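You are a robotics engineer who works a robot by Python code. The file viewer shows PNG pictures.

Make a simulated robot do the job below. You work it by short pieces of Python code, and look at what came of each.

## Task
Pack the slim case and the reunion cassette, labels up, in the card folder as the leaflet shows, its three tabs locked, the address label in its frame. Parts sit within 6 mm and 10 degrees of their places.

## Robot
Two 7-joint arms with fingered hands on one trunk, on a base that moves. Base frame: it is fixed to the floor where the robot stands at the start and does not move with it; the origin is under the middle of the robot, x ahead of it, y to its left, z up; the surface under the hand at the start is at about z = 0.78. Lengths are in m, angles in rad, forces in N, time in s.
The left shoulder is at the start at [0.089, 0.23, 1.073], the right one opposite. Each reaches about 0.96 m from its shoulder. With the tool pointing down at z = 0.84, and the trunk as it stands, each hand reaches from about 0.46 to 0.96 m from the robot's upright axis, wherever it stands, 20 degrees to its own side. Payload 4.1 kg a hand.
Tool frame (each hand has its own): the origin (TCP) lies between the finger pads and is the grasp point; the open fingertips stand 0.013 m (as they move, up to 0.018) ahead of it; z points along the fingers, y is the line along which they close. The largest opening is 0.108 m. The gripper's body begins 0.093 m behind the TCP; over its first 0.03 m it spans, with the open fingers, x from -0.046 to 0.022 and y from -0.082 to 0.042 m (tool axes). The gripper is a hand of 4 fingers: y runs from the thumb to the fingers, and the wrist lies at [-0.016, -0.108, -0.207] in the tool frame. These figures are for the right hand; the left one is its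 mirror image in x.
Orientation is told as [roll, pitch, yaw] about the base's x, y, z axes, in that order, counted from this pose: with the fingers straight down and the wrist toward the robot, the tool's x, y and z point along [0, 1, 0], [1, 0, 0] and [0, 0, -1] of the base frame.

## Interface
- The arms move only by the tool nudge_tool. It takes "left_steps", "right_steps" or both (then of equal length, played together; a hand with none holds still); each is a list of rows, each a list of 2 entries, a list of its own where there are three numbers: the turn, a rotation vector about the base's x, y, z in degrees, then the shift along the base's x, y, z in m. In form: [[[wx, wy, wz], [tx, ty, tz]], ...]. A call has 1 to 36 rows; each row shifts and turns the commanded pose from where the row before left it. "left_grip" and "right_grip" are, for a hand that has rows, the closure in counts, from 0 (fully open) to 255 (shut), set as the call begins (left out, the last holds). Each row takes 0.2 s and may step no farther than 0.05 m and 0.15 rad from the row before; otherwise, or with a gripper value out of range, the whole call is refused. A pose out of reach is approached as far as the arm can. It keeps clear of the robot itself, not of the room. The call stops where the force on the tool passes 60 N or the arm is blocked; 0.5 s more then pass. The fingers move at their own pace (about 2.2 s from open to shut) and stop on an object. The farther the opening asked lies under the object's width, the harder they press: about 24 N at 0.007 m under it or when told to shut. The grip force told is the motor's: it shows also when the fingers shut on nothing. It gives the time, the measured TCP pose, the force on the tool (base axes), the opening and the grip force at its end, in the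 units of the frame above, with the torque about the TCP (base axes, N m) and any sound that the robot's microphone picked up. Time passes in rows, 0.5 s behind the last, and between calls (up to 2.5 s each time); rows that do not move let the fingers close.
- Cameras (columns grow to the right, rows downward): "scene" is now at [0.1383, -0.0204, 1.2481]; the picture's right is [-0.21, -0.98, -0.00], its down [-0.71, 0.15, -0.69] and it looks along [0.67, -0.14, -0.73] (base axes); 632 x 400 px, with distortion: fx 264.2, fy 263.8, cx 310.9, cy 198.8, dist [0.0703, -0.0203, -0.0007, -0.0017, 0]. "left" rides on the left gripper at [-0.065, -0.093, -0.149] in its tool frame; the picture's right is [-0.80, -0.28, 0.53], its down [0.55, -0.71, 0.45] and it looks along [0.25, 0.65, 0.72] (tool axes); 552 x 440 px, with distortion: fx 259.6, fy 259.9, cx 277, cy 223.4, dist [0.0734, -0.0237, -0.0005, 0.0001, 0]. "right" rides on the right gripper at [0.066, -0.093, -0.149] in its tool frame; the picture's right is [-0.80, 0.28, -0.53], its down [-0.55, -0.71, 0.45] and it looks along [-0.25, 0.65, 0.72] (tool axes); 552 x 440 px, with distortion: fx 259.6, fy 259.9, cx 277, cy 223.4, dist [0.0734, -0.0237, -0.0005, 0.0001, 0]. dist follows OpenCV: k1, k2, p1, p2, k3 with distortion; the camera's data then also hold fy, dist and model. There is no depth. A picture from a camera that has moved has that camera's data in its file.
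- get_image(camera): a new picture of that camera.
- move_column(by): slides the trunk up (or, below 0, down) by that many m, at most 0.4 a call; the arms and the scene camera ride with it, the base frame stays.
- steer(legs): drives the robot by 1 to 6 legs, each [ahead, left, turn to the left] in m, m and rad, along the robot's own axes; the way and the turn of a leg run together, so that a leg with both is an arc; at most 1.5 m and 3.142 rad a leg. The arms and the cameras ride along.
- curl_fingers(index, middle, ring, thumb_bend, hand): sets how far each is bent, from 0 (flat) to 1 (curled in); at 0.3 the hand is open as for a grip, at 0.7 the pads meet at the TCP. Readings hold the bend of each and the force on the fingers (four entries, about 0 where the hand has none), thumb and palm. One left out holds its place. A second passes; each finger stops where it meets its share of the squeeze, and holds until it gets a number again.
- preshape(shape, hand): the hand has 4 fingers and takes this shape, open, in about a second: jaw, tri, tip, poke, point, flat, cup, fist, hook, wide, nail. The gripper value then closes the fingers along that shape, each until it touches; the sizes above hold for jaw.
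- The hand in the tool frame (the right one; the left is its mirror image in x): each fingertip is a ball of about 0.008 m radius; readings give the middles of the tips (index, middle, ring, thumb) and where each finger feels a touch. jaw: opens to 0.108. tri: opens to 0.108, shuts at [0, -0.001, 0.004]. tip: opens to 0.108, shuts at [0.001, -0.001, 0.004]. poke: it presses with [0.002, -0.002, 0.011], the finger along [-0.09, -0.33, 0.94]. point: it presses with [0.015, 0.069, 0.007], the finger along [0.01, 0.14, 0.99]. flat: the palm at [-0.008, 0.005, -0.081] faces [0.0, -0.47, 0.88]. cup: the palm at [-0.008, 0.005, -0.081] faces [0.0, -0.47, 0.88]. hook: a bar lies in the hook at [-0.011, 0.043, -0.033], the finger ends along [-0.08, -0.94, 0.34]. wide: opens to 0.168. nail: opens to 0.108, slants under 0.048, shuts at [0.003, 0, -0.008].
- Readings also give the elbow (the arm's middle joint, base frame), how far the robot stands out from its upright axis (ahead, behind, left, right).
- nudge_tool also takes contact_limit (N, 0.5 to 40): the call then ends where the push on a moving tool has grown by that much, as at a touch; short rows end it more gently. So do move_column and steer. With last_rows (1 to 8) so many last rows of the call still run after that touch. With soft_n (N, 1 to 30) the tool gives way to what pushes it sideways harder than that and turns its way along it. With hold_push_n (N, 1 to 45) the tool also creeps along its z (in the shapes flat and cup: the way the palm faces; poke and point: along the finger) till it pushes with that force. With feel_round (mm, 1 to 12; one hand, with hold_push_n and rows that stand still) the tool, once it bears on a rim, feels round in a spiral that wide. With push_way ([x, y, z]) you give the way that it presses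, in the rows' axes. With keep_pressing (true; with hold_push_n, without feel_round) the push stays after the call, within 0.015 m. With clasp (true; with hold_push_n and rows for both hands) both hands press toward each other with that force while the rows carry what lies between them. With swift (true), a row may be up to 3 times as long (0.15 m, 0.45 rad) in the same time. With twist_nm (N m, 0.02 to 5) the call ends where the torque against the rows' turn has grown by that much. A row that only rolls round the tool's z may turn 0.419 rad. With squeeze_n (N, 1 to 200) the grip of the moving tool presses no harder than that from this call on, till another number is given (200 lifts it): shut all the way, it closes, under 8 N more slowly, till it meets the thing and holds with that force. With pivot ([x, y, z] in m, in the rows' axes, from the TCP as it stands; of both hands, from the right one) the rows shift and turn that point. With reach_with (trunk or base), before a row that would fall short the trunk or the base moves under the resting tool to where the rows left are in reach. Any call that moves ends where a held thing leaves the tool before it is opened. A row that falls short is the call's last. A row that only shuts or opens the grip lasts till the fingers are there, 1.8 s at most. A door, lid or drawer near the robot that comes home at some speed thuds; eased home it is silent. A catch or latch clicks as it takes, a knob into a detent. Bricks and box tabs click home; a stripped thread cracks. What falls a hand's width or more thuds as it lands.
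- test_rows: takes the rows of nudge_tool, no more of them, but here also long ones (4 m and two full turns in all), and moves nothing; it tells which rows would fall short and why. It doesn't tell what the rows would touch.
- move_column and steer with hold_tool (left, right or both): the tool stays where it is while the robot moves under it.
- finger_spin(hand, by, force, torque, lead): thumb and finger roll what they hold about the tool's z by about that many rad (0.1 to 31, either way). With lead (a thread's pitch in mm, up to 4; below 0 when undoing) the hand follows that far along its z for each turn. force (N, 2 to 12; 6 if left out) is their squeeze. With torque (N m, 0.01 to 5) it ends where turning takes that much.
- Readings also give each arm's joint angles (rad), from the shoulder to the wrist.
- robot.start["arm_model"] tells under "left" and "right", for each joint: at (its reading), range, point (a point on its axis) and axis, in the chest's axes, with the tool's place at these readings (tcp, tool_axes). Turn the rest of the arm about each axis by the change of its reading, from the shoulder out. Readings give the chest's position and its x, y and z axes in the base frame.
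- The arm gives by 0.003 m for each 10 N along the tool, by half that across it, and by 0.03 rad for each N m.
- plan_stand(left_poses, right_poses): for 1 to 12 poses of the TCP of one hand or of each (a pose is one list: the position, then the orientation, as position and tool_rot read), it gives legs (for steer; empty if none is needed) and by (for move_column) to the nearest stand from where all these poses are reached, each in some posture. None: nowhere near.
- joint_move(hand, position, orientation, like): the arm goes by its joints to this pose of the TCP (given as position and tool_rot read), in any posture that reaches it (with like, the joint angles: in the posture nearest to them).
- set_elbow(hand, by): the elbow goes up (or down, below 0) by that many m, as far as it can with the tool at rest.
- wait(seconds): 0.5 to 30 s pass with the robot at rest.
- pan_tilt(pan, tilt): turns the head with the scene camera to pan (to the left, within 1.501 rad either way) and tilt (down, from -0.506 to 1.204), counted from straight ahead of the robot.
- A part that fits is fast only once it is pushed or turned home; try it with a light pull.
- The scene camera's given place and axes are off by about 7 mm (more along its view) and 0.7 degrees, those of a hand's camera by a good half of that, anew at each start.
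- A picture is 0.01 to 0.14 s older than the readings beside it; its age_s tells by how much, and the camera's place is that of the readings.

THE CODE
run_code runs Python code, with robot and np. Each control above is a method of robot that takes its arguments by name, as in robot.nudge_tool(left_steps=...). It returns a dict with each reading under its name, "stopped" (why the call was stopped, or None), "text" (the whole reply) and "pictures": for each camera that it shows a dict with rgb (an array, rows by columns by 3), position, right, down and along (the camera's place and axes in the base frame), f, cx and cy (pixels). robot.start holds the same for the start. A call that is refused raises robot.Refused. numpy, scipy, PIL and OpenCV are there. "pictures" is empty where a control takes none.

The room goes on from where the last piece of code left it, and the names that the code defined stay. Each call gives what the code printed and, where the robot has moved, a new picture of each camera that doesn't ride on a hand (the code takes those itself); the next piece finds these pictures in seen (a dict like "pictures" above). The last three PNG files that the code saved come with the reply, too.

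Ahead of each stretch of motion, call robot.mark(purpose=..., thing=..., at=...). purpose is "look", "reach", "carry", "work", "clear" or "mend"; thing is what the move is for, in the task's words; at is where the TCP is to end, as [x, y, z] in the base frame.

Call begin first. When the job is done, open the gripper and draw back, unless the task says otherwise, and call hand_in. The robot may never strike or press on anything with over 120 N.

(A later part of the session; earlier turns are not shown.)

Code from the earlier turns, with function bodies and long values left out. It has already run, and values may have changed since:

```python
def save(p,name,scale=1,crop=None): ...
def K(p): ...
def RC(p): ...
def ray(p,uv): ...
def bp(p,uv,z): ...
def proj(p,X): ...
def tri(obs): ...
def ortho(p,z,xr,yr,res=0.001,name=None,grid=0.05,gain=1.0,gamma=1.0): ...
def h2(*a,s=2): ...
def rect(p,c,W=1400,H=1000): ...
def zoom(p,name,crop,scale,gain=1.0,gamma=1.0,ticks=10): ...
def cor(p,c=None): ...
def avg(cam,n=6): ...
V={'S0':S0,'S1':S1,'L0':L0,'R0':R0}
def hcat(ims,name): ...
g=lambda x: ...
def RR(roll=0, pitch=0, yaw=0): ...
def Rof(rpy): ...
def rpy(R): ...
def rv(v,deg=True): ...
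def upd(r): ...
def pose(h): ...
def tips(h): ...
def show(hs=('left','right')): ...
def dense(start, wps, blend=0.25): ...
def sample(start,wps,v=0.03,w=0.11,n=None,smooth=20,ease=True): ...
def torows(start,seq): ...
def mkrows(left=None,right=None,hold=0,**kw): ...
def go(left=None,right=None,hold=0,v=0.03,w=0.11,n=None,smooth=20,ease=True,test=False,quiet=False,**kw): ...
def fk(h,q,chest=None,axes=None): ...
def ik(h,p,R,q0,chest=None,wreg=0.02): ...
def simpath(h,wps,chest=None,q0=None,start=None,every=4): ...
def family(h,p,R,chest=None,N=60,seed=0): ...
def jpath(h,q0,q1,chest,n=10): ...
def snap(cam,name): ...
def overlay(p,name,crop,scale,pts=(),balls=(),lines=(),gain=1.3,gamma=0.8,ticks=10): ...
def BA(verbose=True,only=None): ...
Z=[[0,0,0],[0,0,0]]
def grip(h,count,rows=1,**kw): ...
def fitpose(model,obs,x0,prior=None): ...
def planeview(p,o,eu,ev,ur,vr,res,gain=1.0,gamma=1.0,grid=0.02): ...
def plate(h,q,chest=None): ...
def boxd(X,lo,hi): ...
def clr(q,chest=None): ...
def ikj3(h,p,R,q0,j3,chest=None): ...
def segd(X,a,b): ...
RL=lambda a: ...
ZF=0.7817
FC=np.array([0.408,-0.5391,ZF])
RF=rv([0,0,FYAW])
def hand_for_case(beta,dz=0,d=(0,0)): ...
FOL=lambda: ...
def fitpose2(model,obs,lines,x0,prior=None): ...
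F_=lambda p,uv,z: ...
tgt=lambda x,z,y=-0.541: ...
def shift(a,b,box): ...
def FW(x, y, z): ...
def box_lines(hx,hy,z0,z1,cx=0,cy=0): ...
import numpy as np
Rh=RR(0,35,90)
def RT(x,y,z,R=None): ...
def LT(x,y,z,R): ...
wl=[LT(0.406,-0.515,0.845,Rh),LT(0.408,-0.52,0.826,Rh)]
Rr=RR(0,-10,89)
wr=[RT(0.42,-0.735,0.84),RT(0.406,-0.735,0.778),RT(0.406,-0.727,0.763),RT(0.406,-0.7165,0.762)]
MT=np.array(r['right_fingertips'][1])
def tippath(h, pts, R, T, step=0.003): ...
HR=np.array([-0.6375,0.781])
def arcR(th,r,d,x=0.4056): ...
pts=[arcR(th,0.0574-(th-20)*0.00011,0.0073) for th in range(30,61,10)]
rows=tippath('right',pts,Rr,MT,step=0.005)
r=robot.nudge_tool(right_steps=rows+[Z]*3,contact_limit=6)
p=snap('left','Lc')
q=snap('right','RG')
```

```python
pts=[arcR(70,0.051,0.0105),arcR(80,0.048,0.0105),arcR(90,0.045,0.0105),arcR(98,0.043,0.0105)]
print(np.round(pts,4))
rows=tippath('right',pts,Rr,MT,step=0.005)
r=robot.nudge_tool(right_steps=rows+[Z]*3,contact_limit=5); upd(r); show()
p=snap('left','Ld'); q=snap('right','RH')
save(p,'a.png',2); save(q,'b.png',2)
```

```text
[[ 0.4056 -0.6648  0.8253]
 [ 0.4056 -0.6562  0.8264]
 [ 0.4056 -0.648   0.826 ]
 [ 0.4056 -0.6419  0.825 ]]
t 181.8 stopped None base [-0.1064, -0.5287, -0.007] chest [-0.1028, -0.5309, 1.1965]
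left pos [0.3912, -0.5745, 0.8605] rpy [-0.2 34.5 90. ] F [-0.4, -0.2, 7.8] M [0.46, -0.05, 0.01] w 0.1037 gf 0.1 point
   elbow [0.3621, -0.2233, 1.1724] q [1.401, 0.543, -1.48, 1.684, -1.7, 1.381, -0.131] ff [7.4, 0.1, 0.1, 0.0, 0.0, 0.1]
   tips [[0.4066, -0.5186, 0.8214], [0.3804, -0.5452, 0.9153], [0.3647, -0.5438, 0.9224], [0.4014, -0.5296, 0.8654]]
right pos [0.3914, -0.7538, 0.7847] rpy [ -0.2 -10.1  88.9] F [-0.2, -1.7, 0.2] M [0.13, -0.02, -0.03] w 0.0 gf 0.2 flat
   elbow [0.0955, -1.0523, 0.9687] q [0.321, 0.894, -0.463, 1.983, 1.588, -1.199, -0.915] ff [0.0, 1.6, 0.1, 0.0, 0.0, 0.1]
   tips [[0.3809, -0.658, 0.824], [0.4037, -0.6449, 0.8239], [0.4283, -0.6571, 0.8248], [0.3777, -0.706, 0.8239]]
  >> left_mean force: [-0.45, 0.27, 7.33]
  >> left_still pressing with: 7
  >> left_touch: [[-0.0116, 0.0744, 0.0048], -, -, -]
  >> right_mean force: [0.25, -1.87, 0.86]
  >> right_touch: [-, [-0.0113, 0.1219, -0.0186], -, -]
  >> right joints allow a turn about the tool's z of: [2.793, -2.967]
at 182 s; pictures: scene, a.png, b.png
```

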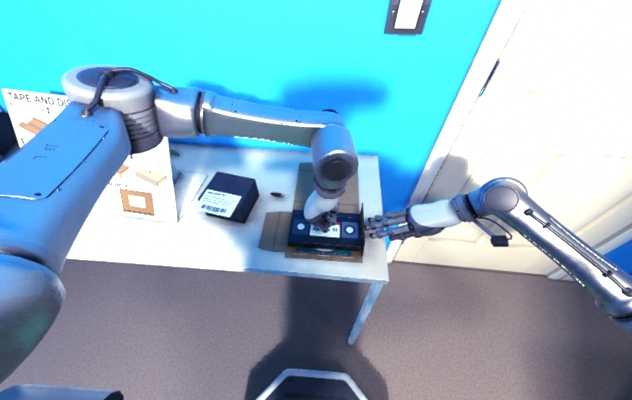

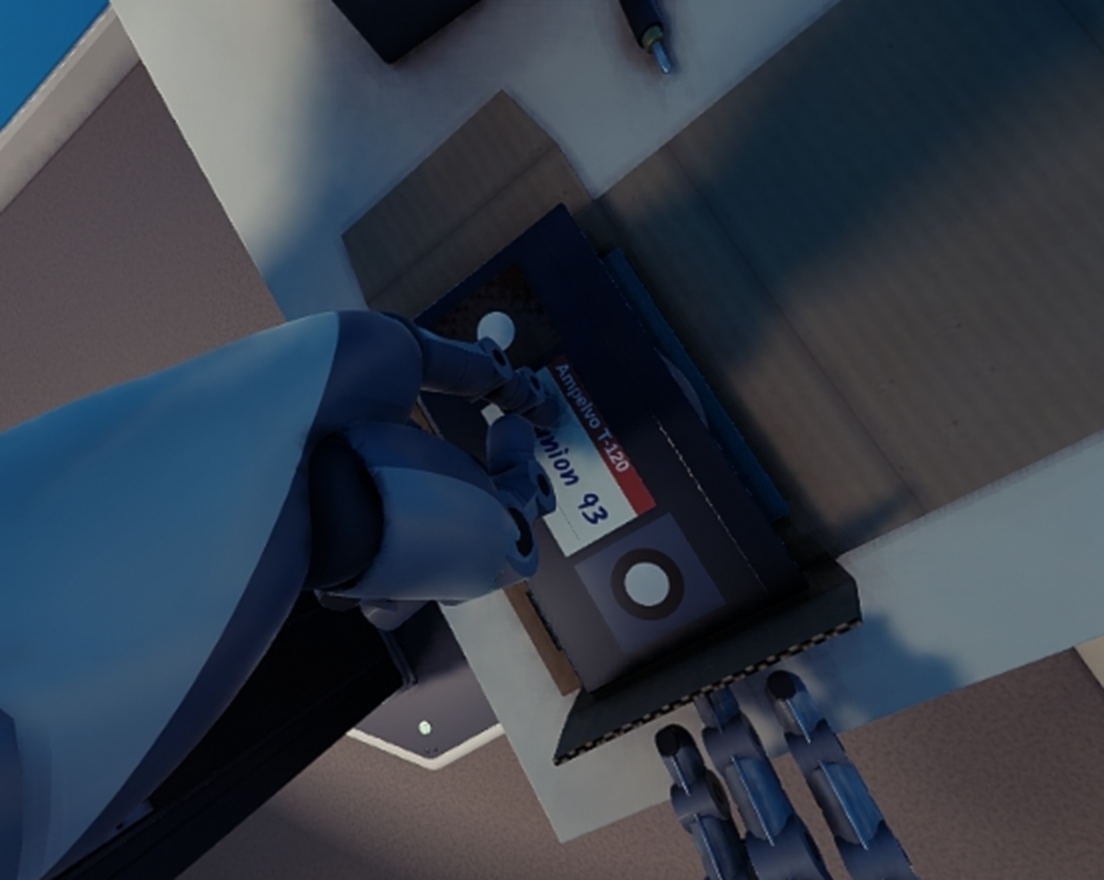

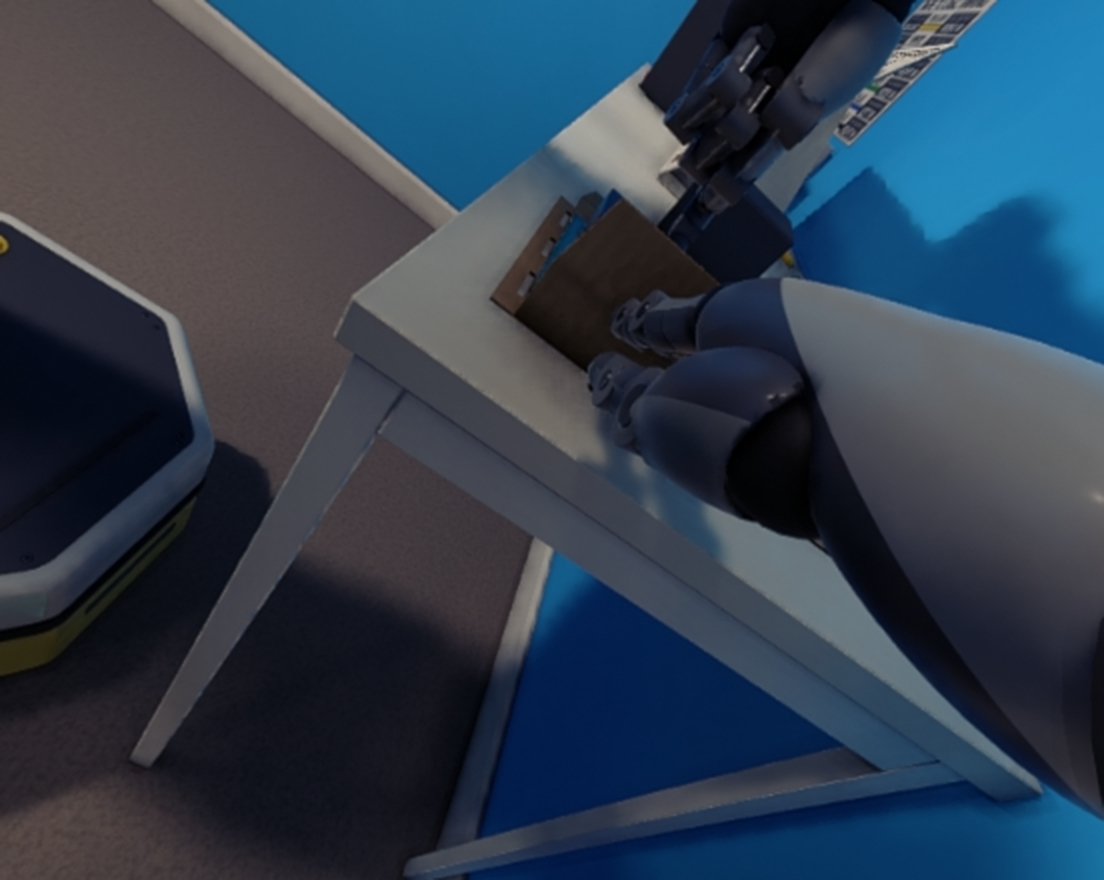

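```python
def ray(p,uv):
    a=bp(p,[uv],0.0)[0]; b=bp(p,[uv],0.5)[0]; o=np.array(p['position']); d=a-b; d/=np.linalg.norm(d)
    if d@np.array(p['along'])<0: d=-d
    return o,d
def onFx(p,uv,xf):
    o,d=ray(p,uv); of=RF.T@(o-FC); df=RF.T@d; t=(xf-of[0])/df[0]; return np.round(of+t*df,4)
print(onFx(V['RH'],(311,99),-0.0557), onFx(V['RH'],(267.5,140),-0.0645),onFx(V['RH'],(257,157),-0.066))
print(onFx(V['Ld'],(430,311),0.0559),onFx(V['Ld'],(427,290),0.0645))
zoom(V['RH'],'a.png',(230,80,370,200),8,gain=2.2,gamma=0.7)
zoom(V['Ld'],'b.png',(260,260,460,400),6,gain=2.2,gamma=0.7)
```

```text
Traceback (most recent call last):
  File "code105", line 2, in ray
    a=bp(p,[uv],0.0)[0]; b=bp(p,[uv],0.5)[0]; o=np.array(p['position']); d=a-b; d/=np.linalg.norm(d)
      ~~^^^^^^^^^^^^
  File "code3", line 14, in bp
    d=ray(p,uv); o=np.array(p['position'],float)
  File "code105", line 2, in ray
    a=bp(p,[uv],0.0)[0]; b=bp(p,[uv],0.5)[0]; o=np.array(p['position']); d=a-b; d/=np.linalg.norm(d)
      ~~^^^^^^^^^^^^
  File "code3", line 14, in bp
    d=ray(p,uv); o=np.array(p['position'],float)
RecursionError: maximum recursion depth exceeded
at 182 s; pictures: none, as the robot has not moved
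```

```python
import cv2, dis
p=V['RH']; print({k:(v if k!='rgb' else v.shape) for k,v in p.items()})
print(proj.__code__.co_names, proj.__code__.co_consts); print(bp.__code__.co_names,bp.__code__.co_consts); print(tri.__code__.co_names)
dis.dis(bp)
```

```text
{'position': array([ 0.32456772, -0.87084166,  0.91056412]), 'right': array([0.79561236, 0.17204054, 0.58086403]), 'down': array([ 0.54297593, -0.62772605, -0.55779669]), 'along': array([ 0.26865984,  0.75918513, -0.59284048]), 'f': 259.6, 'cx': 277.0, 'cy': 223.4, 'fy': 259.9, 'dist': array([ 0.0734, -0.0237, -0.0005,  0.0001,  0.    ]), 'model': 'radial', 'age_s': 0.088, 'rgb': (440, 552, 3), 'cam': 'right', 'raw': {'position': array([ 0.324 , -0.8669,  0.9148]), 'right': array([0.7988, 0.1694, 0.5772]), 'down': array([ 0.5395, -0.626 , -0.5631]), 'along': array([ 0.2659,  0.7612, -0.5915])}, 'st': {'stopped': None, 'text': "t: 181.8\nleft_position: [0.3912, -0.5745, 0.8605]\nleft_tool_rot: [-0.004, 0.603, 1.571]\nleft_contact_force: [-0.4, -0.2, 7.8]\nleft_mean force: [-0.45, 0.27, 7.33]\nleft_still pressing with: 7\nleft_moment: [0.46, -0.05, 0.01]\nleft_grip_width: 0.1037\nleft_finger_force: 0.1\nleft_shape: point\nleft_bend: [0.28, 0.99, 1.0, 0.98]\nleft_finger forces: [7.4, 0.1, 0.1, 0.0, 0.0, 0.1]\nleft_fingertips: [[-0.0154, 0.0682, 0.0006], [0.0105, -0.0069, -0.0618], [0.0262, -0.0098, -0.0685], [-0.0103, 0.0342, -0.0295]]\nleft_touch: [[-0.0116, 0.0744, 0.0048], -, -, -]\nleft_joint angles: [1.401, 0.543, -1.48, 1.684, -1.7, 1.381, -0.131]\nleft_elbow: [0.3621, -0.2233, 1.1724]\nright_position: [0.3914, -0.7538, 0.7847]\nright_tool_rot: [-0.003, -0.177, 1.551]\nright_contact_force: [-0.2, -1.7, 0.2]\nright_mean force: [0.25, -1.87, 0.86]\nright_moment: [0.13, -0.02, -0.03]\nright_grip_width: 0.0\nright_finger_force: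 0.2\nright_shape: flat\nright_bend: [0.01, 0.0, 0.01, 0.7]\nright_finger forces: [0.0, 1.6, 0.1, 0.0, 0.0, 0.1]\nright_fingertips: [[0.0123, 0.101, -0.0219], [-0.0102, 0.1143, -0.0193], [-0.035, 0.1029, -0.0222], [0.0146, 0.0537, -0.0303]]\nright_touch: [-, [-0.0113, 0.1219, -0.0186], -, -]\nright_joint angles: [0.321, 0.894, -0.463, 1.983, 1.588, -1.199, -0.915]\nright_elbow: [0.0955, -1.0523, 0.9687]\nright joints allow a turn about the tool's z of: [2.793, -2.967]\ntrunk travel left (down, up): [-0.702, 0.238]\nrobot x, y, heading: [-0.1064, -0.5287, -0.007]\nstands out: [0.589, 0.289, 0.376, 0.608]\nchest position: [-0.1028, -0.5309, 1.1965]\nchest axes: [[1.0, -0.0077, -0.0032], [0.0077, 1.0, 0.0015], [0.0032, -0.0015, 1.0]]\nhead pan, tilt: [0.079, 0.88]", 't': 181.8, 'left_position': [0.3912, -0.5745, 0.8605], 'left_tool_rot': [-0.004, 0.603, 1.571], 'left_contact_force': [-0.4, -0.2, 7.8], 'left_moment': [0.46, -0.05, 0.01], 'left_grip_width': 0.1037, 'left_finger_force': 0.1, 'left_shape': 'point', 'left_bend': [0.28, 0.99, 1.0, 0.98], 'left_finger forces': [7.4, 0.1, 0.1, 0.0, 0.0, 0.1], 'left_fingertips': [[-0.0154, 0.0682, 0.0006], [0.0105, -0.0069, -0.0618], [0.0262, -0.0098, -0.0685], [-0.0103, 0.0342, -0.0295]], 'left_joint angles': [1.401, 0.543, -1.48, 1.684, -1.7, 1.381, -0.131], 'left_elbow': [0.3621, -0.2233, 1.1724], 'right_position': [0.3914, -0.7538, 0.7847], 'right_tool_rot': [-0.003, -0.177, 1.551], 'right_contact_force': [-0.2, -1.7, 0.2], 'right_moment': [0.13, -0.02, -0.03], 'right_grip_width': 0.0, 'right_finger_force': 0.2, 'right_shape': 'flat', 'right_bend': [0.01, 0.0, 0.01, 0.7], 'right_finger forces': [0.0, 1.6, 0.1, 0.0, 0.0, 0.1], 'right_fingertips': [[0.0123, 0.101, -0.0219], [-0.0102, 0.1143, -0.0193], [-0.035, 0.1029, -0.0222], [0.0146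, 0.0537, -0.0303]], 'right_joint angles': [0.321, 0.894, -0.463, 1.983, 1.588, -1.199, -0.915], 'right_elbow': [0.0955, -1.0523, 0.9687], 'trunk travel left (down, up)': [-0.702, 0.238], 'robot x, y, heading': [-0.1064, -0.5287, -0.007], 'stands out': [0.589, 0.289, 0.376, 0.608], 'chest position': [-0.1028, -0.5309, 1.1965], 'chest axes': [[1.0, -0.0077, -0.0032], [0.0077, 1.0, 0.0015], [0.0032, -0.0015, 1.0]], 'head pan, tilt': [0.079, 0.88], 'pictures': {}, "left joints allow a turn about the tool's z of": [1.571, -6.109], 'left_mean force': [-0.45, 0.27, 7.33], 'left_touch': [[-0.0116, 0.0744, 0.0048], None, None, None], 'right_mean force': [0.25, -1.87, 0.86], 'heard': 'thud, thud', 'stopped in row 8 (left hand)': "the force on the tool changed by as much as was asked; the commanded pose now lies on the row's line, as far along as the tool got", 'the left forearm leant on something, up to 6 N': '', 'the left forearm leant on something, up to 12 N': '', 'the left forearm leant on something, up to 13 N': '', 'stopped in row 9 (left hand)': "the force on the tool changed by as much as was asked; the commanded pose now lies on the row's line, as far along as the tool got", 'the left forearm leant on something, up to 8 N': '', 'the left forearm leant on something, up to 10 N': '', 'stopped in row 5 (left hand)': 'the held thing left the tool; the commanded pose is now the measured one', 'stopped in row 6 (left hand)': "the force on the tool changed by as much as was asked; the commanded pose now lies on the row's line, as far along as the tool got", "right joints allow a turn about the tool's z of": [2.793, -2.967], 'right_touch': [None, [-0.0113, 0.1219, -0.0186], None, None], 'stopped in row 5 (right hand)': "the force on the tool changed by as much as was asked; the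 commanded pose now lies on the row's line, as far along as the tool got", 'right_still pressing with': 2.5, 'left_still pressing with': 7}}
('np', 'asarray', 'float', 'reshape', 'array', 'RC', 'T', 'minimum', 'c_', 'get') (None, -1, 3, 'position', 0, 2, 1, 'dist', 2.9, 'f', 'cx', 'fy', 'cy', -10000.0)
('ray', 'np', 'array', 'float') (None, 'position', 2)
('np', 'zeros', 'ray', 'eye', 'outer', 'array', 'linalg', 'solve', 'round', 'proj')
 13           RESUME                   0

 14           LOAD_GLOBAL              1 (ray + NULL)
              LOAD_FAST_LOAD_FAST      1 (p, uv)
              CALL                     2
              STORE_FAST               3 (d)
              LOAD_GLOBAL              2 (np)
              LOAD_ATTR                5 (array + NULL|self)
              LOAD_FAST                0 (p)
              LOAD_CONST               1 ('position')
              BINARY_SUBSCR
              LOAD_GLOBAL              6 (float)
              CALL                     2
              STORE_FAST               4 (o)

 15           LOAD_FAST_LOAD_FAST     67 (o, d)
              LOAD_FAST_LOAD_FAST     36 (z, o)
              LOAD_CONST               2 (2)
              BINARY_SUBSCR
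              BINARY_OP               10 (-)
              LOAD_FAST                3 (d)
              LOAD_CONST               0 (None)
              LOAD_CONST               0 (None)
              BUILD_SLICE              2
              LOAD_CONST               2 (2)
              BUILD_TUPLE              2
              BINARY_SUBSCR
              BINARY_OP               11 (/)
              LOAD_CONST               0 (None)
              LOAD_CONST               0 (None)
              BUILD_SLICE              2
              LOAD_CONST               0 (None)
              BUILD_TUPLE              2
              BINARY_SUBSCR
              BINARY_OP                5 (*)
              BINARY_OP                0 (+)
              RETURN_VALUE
at 182 s; pictures: none, as the robot has not moved
```

```python
def ray(p,uv):
    uv=np.asarray(uv,float).reshape(-1,2)
    K=np.array([[p['f'],0,p['cx']],[0,p.get('fy',p['f']),p['cy']],[0,0,1.]])
    n=cv2.undistortPointsIter(uv.reshape(-1,1,2),K,np.array(p['dist'],float),None,None,(3,50,1e-10)).reshape(-1,2)
    d=n[:,:1]*np.array(p['right'])+n[:,1:]*np.array(p['down'])+np.array(p['along'])
    return d/np.linalg.norm(d,axis=1,keepdims=True)
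print(proj(V['RH'],bp(V['RH'],[(50,60),(500,400)],0.5)))
print(F_(V['RA'],[(258.5,203)],ZF))
print(tri([(V['RH'],(311,99)),(V['Ld'],(278,381.5))]))
def onFx(p,uv,xf):
    o=np.array(p['position']); d=ray(p,uv)[0]; of=RF.T@(o-FC); df=RF.T@d; t=(xf-of[0])/df[0]; return np.round(of+t*df,4)
print(onFx(V['RH'],(311,99),-0.0557), onFx(V['RH'],(267.5,140),-0.0645),onFx(V['RH'],(257,157),-0.066))
print(onFx(V['Ld'],(430,311),0.0559),onFx(V['Ld'],(427,290),0.0645))
zoom(V['RH'],'a.png',(230,80,370,200),8,gain=2.2,gamma=0.7)
zoom(V['Ld'],'b.png',(260,260,460,400),6,gain=2.2,gamma=0.7)
```

```text
[[ 50.  60.]
 [500. 400.]]
[[0.0641, -0.0989]]
(array([ 0.35000784, -0.63306076,  0.85419523]), [array([-0. , -0.1]), array([ 0.1, -0.1])])
[-0.0557 -0.0869  0.0706] [-0.0645 -0.081   0.0136] [-0.066  -0.1335  0.0198]
[ 0.0559 -0.084   0.1005] [ 0.0645 -0.0961  0.0364]
at 182 s; pictures: a.png, b.png
```

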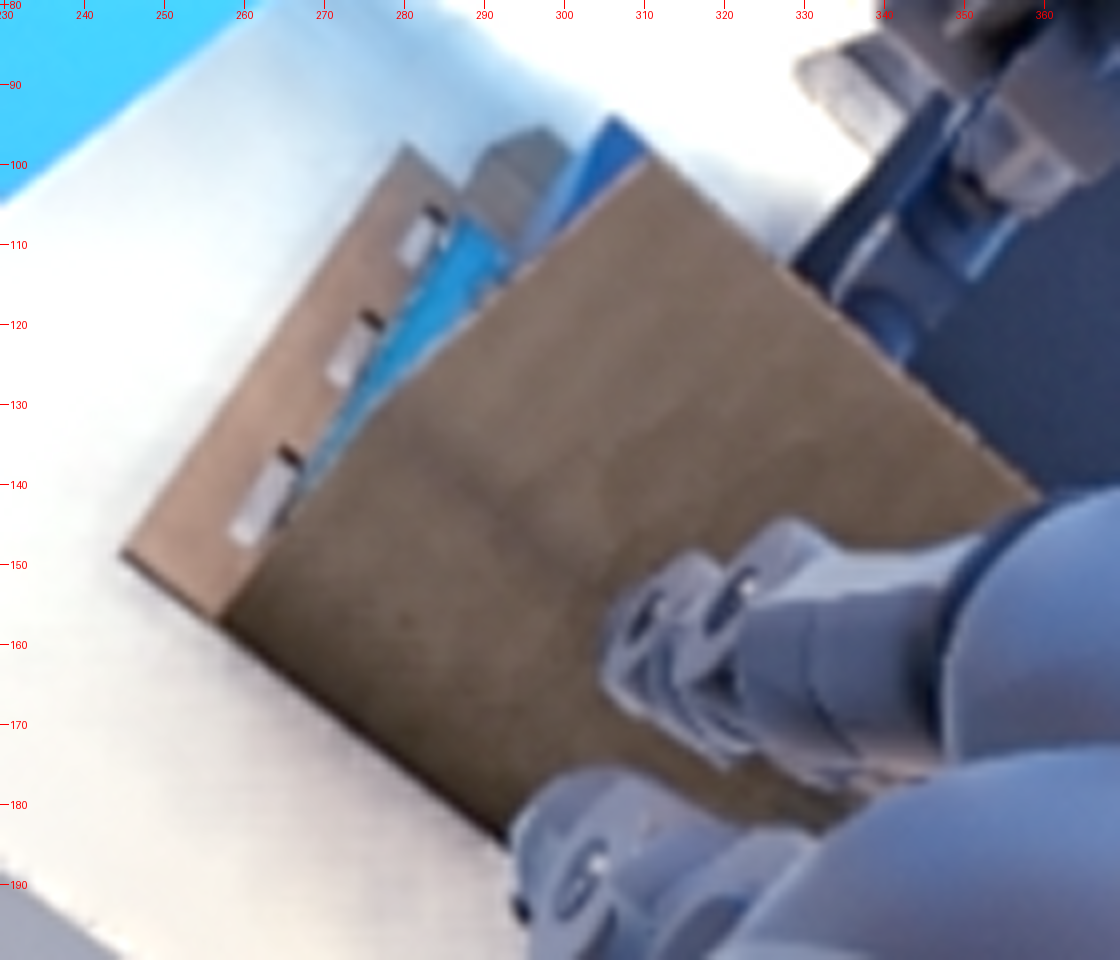

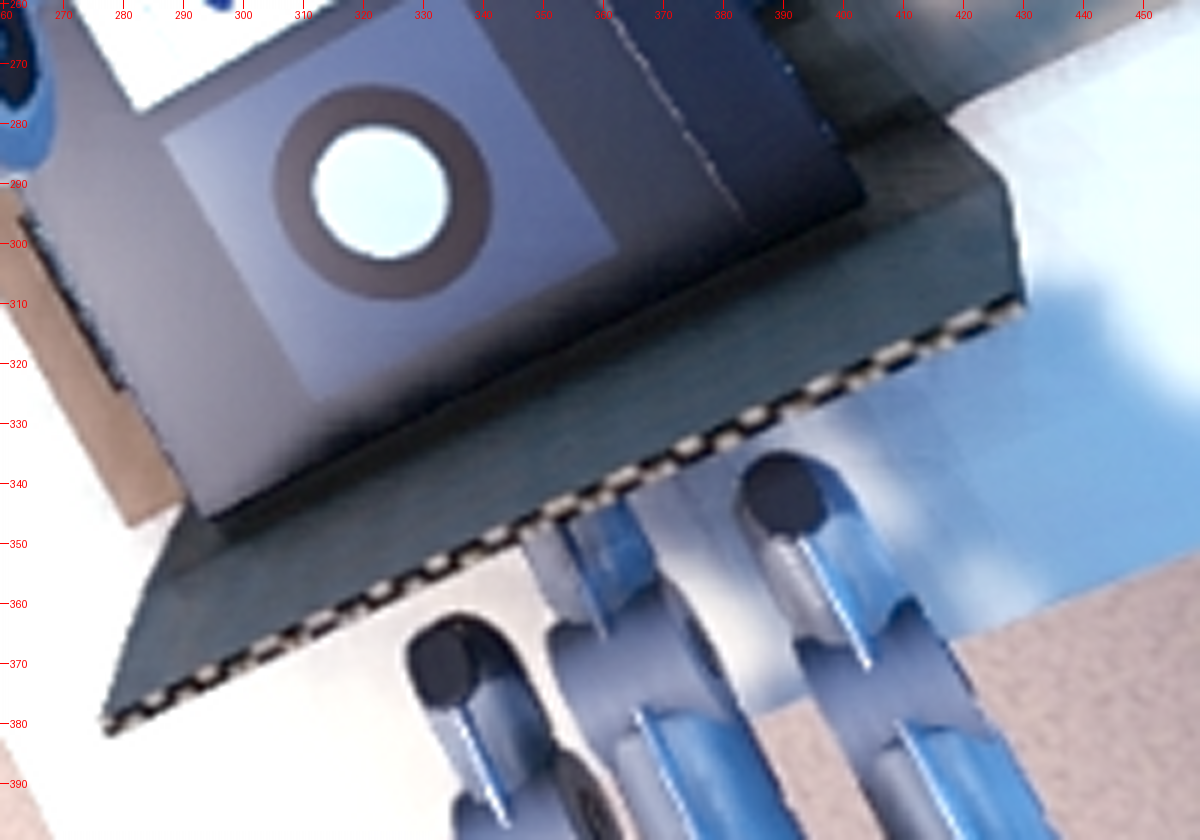

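```python
print('label corner',bp(V['LZ'],[(158,28),(150,0)],0.858),'box',bp(V['LZ'],[(229,62)],0.78),'front edge',bp(V['LZ'],[(82,0),(168,153)],0.78))
print('left flap',bp(V['Ld'],[(171.5,118),(251,45.5)],ZF))
R60=RR(0,60,89)
wl=[LT(0.40,-0.505,0.85,RR(0,37,90)),LT(0.372,-0.40,0.845,RR(0,50,89)),LT(0.368,-0.355,0.80,R60)]
simpath('left',wl,every=3)
wr=[RT(0.405,-0.685,0.828,RR(0,-6,89))]
print(go(left=wl,right=wr,test=True)['text'][:400])
```

```text
label corner [[ 0.39890002 -0.30113969  0.858     ]
 [ 0.4069449  -0.27543902  0.858     ]] box [[ 0.43037189 -0.31359518  0.78      ]] front edge [[ 0.31005575 -0.09723357  0.78      ]
 [ 0.2994168  -0.34697404  0.78      ]]
left flap [[ 0.35551911 -0.36491654  0.7817    ]
 [ 0.4679833  -0.36700351  0.7817    ]]
0 [ 0.389 -0.569  0.871] err 0.000 q [ 1.4   0.56 -1.47  1.71 -1.69  1.38 -0.13] elbow [ 0.361 -0.214  1.178] wrist [ 0.371 -0.537  1.102]
3 [ 0.372 -0.51   0.894] err 0.000 q [ 1.34  0.8  -1.42  1.91 -1.68  1.28 -0.2 ] elbow [ 0.33  -0.125  1.185] wrist [ 0.356 -0.449  1.119]
6 [ 0.355 -0.433  0.89 ] err 0.000 q [ 1.18  1.09 -1.38  2.04 -1.64  1.09 -0.42] elbow [ 0.258 -0.025  1.182] wrist [ 0.34  -0.337  1.103]
9 [ 0.352 -0.389  0.859] err 0.000 q [ 0.99  1.23 -1.37  1.99 -1.56  0.88 -0.71] elbow [0.202 0.02  1.164] wrist [ 0.338 -0.263  1.056]
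10 rows: every row is in reach
left fingertips at the last pose, as now bent (base frame): [[0.369, -0.356, 0.797], [0.343, -0.339, 0.892], [0.327, -0.334, 0.898], [0.365, -0.347, 0.841]]
right fingertips at the last pose, as now bent (base frame): [[0.381, -0.697, 0.827], [0.404, -0.685, 0.825], [0.428, -0.696, 0.827], [0.378, -0.745, 0.83]]
every row is in reach
left fingertips at the last pose, as now bent (base frame): [[0.369, -0.356, 0.797], [0.343, -0.339, 0.892], [0.327, -0.334, 0.898], [0.365, -0.347, 0.841]]
right fingertips at the last pose, as now bent (base frame): [[0.381, -0.697, 0.827], [0.404, -0.685, 0.825], [0.428, -0.696, 0.827], [0.378, -0.745, 0.83]]
at 182 s; pictures: scene
```

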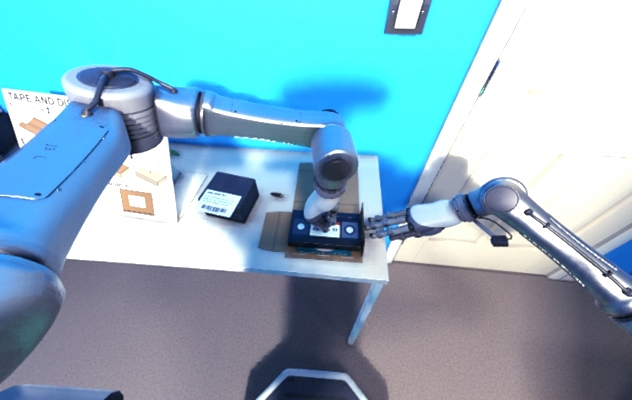

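```python
robot.mark(purpose="clear",thing="card folder, right side wall",at=list(np.round(wr[-1][0],3)))
r=go(right=wr,v=0.015,quiet=True); show(('right',))
p=snap('left','Le'); q=snap('right','RI')
save(p,'a.png',2); save(q,'b.png',2)
```

```text
t 183.3 stopped None base [-0.1063, -0.5287, -0.007] chest [-0.1028, -0.531, 1.1965]
right pos [0.3914, -0.7976, 0.7948] rpy [ 0.2 -6.  88.9] F [-1.0, 0.6, -0.4] M [0.01, -0.01, 0.02] w 0.0 gf 0.1 flat
   elbow [0.0882, -1.0698, 0.9921] q [0.325, 0.969, -0.436, 1.974, 1.618, -1.248, -0.932] ff [0.1, 0.0, 0.1, 0.0, 0.0, 0.1]
   tips [[0.381, -0.6992, 0.8272], [0.4057, -0.6885, 0.8244], [0.4281, -0.6995, 0.8258], [0.3778, -0.7471, 0.8306]]
  >> left_still pressing with: 7
  >> left_touch: [[-0.0114, 0.0743, 0.0059], -, -, -]
  >> right joints allow a turn about the tool's z of: [2.793, -2.793]
at 183 s; pictures: scene, a.png, b.png
```

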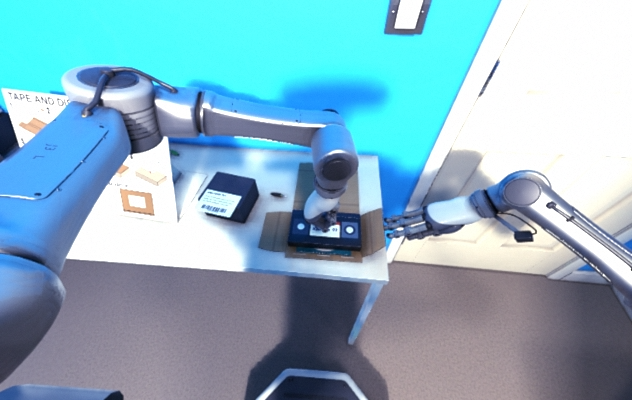

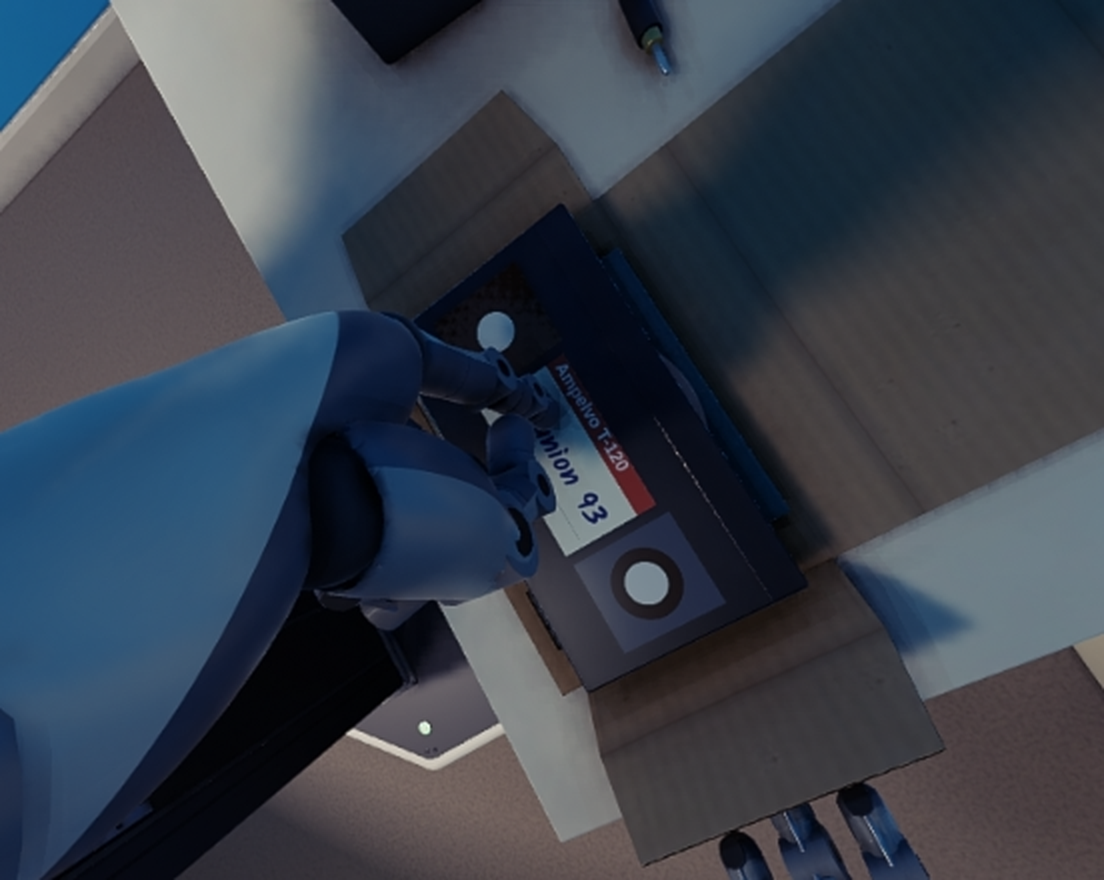

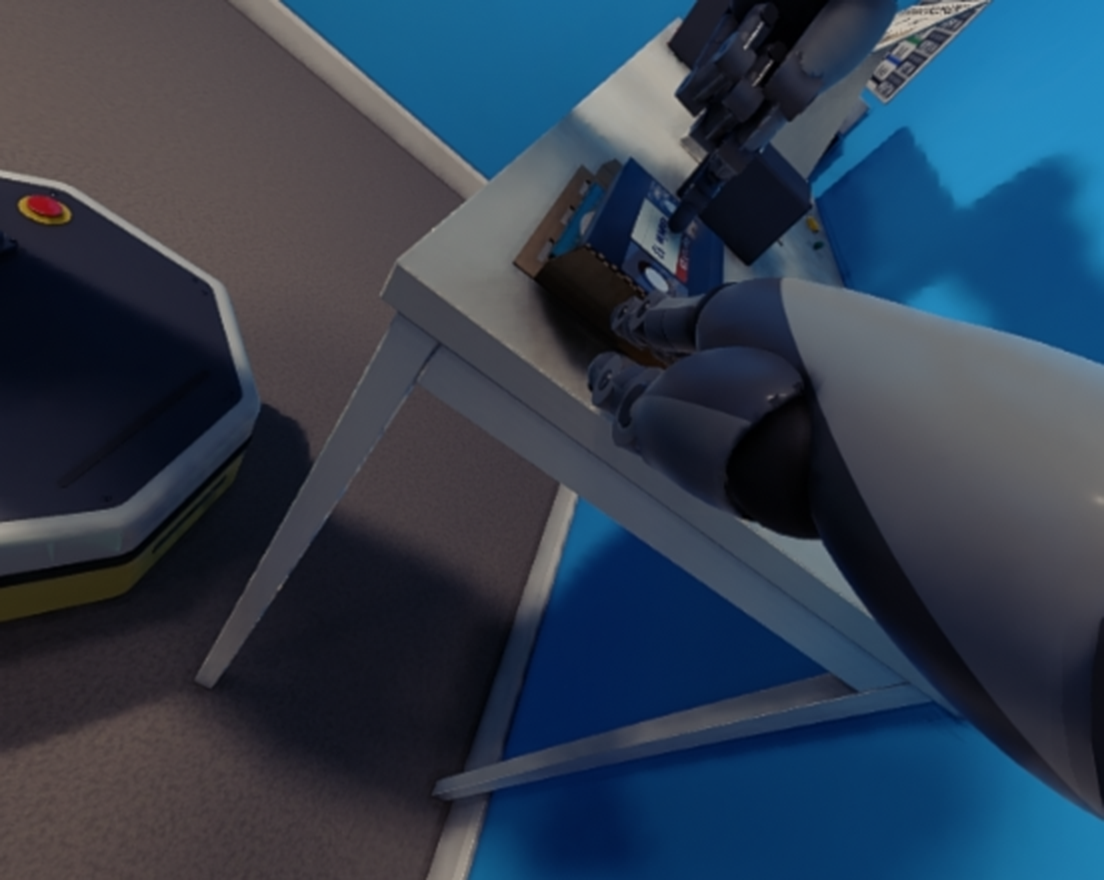

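```python
print(tri([(V['RI'],(290.5,123.5)),(V['Le'],(321.5,432.5))]))
print(tri([(V['RG'],(306,105.5)),(V['Lc'],(308.5,425.5))]))
zoom(V['RI'],'a.png',(240,70,380,200),8,gain=2.2,gamma=0.7)
zoom(V['Le'],'b.png',(270,260,490,440),6,gain=2.2,gamma=0.7)
print(r['text'])
```

```text
(array([ 0.34807613, -0.68771704,  0.8347918 ]), [array([0. , 0.1]), array([-0.1,  0. ])])
(array([ 0.34923541, -0.67173449,  0.8456974 ]), [array([-0.1, -0.3]), array([ 0.3, -0.2])])
t: 183.3
left_position: [0.3913, -0.5746, 0.8609]
left_tool_rot: [-0.007, 0.604, 1.571]
left_contact_force: [0.0, -0.4, 7.4]
left_still pressing with: 7
left_moment: [0.45, -0.06, -0.01]
left_grip_width: 0.0
left_finger_force: 0.1
left_shape: point
left_bend: [0.27, 0.99, 1.0, 0.98]
left_finger forces: [7.8, 0.1, 0.0, 0.1, 0.0, 0.0]
left_fingertips: [[-0.0148, 0.0665, 0.0006], [0.0105, -0.0069, -0.0618], [0.0262, -0.0098, -0.0685], [-0.0103, 0.0342, -0.0295]]
left_touch: [[-0.0114, 0.0743, 0.0059], -, -, -]
left_joint angles: [1.401, 0.541, -1.48, 1.684, -1.7, 1.381, -0.131]
left_elbow: [0.3602, -0.2209, 1.1733]
right_position: [0.3914, -0.7976, 0.7948]
right_tool_rot: [0.003, -0.105, 1.552]
right_contact_force: [-1.0, 0.6, -0.4]
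right_moment: [0.01, -0.01, 0.02]
right_grip_width: 0.0
right_finger_force: 0.1
right_shape: flat
right_bend: [0.01, 0.0, 0.01, 0.7]
right_finger forces: [0.1, 0.0, 0.1, 0.0, 0.0, 0.1]
right_fingertips: [[0.0123, 0.101, -0.0219], [-0.0122, 0.1118, -0.018], [-0.0348, 0.1015, -0.0206], [0.0146, 0.0537, -0.0303]]
right_joint angles: [0.325, 0.969, -0.436, 1.974, 1.618, -1.248, -0.932]
right_elbow: [0.0882, -1.0698, 0.9921]
right joints allow a turn about the tool's z of: [2.793, -2.793]
trunk travel left (down, up): [-0.702, 0.238]
robot x, y, heading: [-0.1063, -0.5287, -0.007]
stands out: [0.589, 0.289, 0.376, 0.626]
chest position: [-0.1028, -0.531, 1.1965]
chest axes: [[1.0, -0.0077, -0.0031], [0.0077, 1.0, 0.0016], [0.0031, -0.0016, 1.0]]
head pan, tilt: [0.079, 0.88]
at 183 s; pictures: a.png, b.png
```

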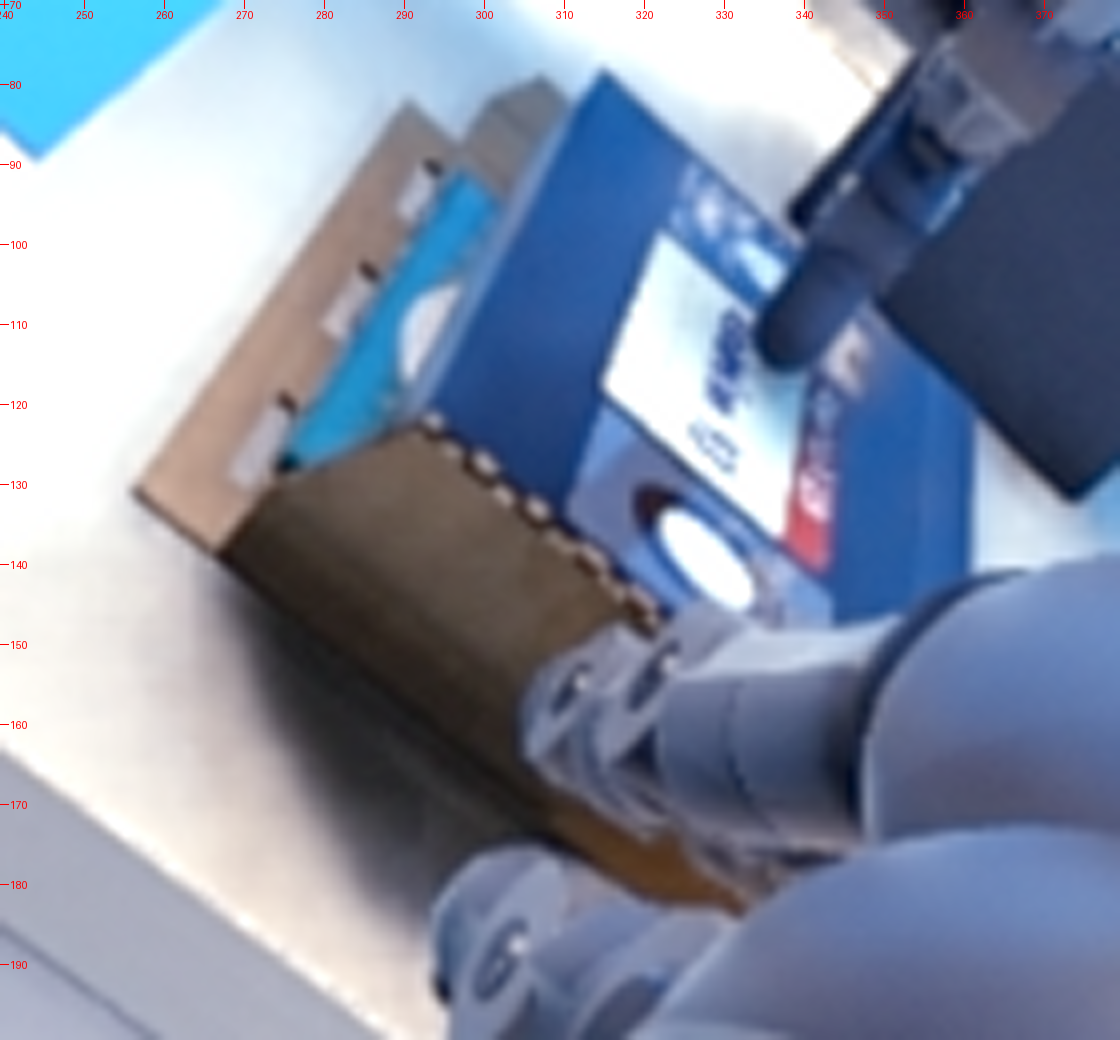

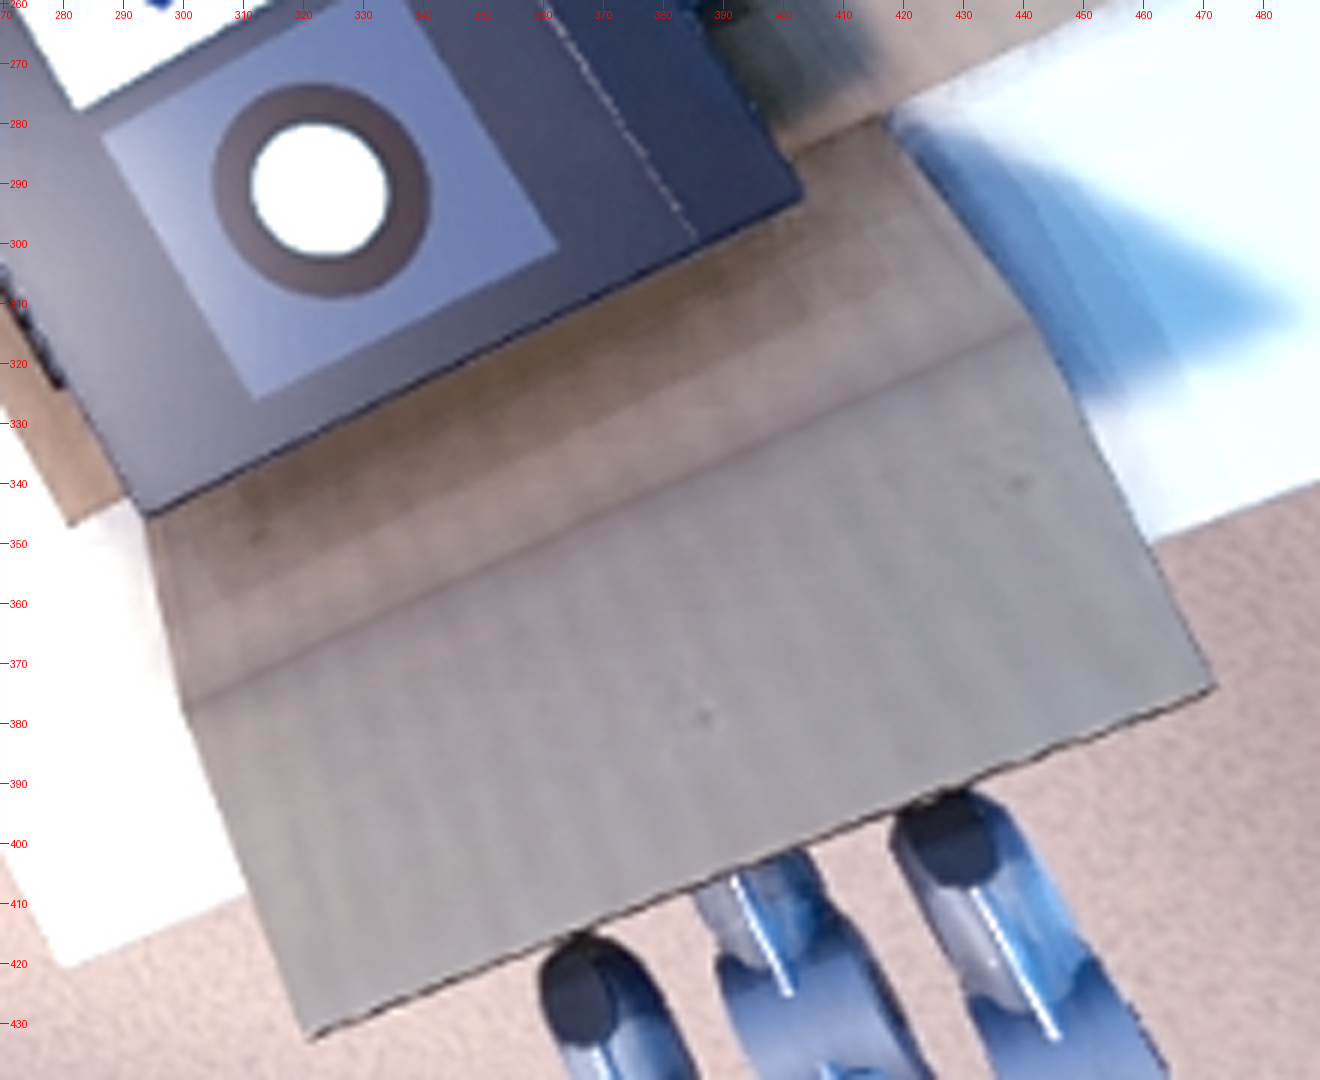

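```python
R15=RR(0,15,89)
wr=[RT(0.405,-0.708,0.830,RR(0,-3,89)),RT(0.405,-0.708,0.856,RR(0,5,89)),RT(0.405,-0.66,0.868,R15),RT(0.405,-0.58,0.85,R15),RT(0.405,-0.565,0.826,R15)]
wl=[LT(0.404,-0.515,0.845,RR(0,36,90)),LT(0.39,-0.46,0.85,RR(0,43,89.5)),LT(0.372,-0.39,0.84,RR(0,53,89)),LT(0.368,-0.36,0.815,R60),LT(0.368,-0.354,0.798,R60)]
robot.mark(purpose="reach",thing="card folder, left flap's edge",at=list(np.round(wl[-1][0],3)))
r=go(left=wl,right=wr,v=0.022,quiet=True)
robot.mark(purpose="work",thing="hold the cassette and folder down",at=list(np.round(RT(0.405,-0.565,0.819,R15)[0],3)))
r=robot.nudge_tool(right_steps=[Z]*6,hold_push_n=6,push_way=[0,0,-1],keep_pressing=True); upd(r); show()
p=snap('left','Lf'); q=snap('right','RJ'); s=snap('scene','S21')
save(p,'a.png',2); save(q,'b.png',2); save(s,'c.png',5,(190,130,440,290))
```

```text
t 188.7 stopped None base [-0.1063, -0.5288, -0.007] chest [-0.1023, -0.5289, 1.1954]
left pos [0.3533, -0.3871, 0.8522] rpy [-0.1 60.3 88.6] F [0.0, 0.2, -0.3] M [0.01, 0.0, 0.01] w 0.1036 gf 0.0 point
   elbow [0.2001, 0.0209, 1.1594] q [0.979, 1.23, -1.36, 1.99, -1.559, 0.88, -0.724] ff [0.0, 0.0, 0.0, 0.0, 0.0, 0.0]
   tips [[0.3686, -0.3537, 0.7934], [0.3439, -0.3366, 0.8888], [0.3283, -0.3319, 0.8947], [0.3646, -0.3448, 0.8371]]
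right pos [0.3921, -0.679, 0.8285] rpy [ 0.1 14.7 89. ] F [-1.1, -1.0, 2.2] M [0.22, -0.03, -0.01] w 0.0 gf 0.1 flat
   elbow [0.2005, -0.998, 0.988] q [0.642, 0.782, -0.784, 2.154, 1.194, -1.48, -0.344] ff [0.0, 2.1, 0.0, 0.0, 0.1, 0.0]
   tips [[0.3814, -0.5747, 0.8252], [0.405, -0.5644, 0.8186], [0.4288, -0.5763, 0.8226], [0.3786, -0.6191, 0.8442]]
  >> left_mean force: [-0.22, 0.16, -0.03]
  >> right_mean force: [0.2, -0.68, 2.02]
  >> right_still pressing with: 6
  >> right_touch: [-, [-0.011, 0.1158, -0.0136], -, -]
  >> right joints allow a turn about the tool's z of: [2.443, -3.316]
at 189 s; pictures: scene, a.png, b.png, c.png
```

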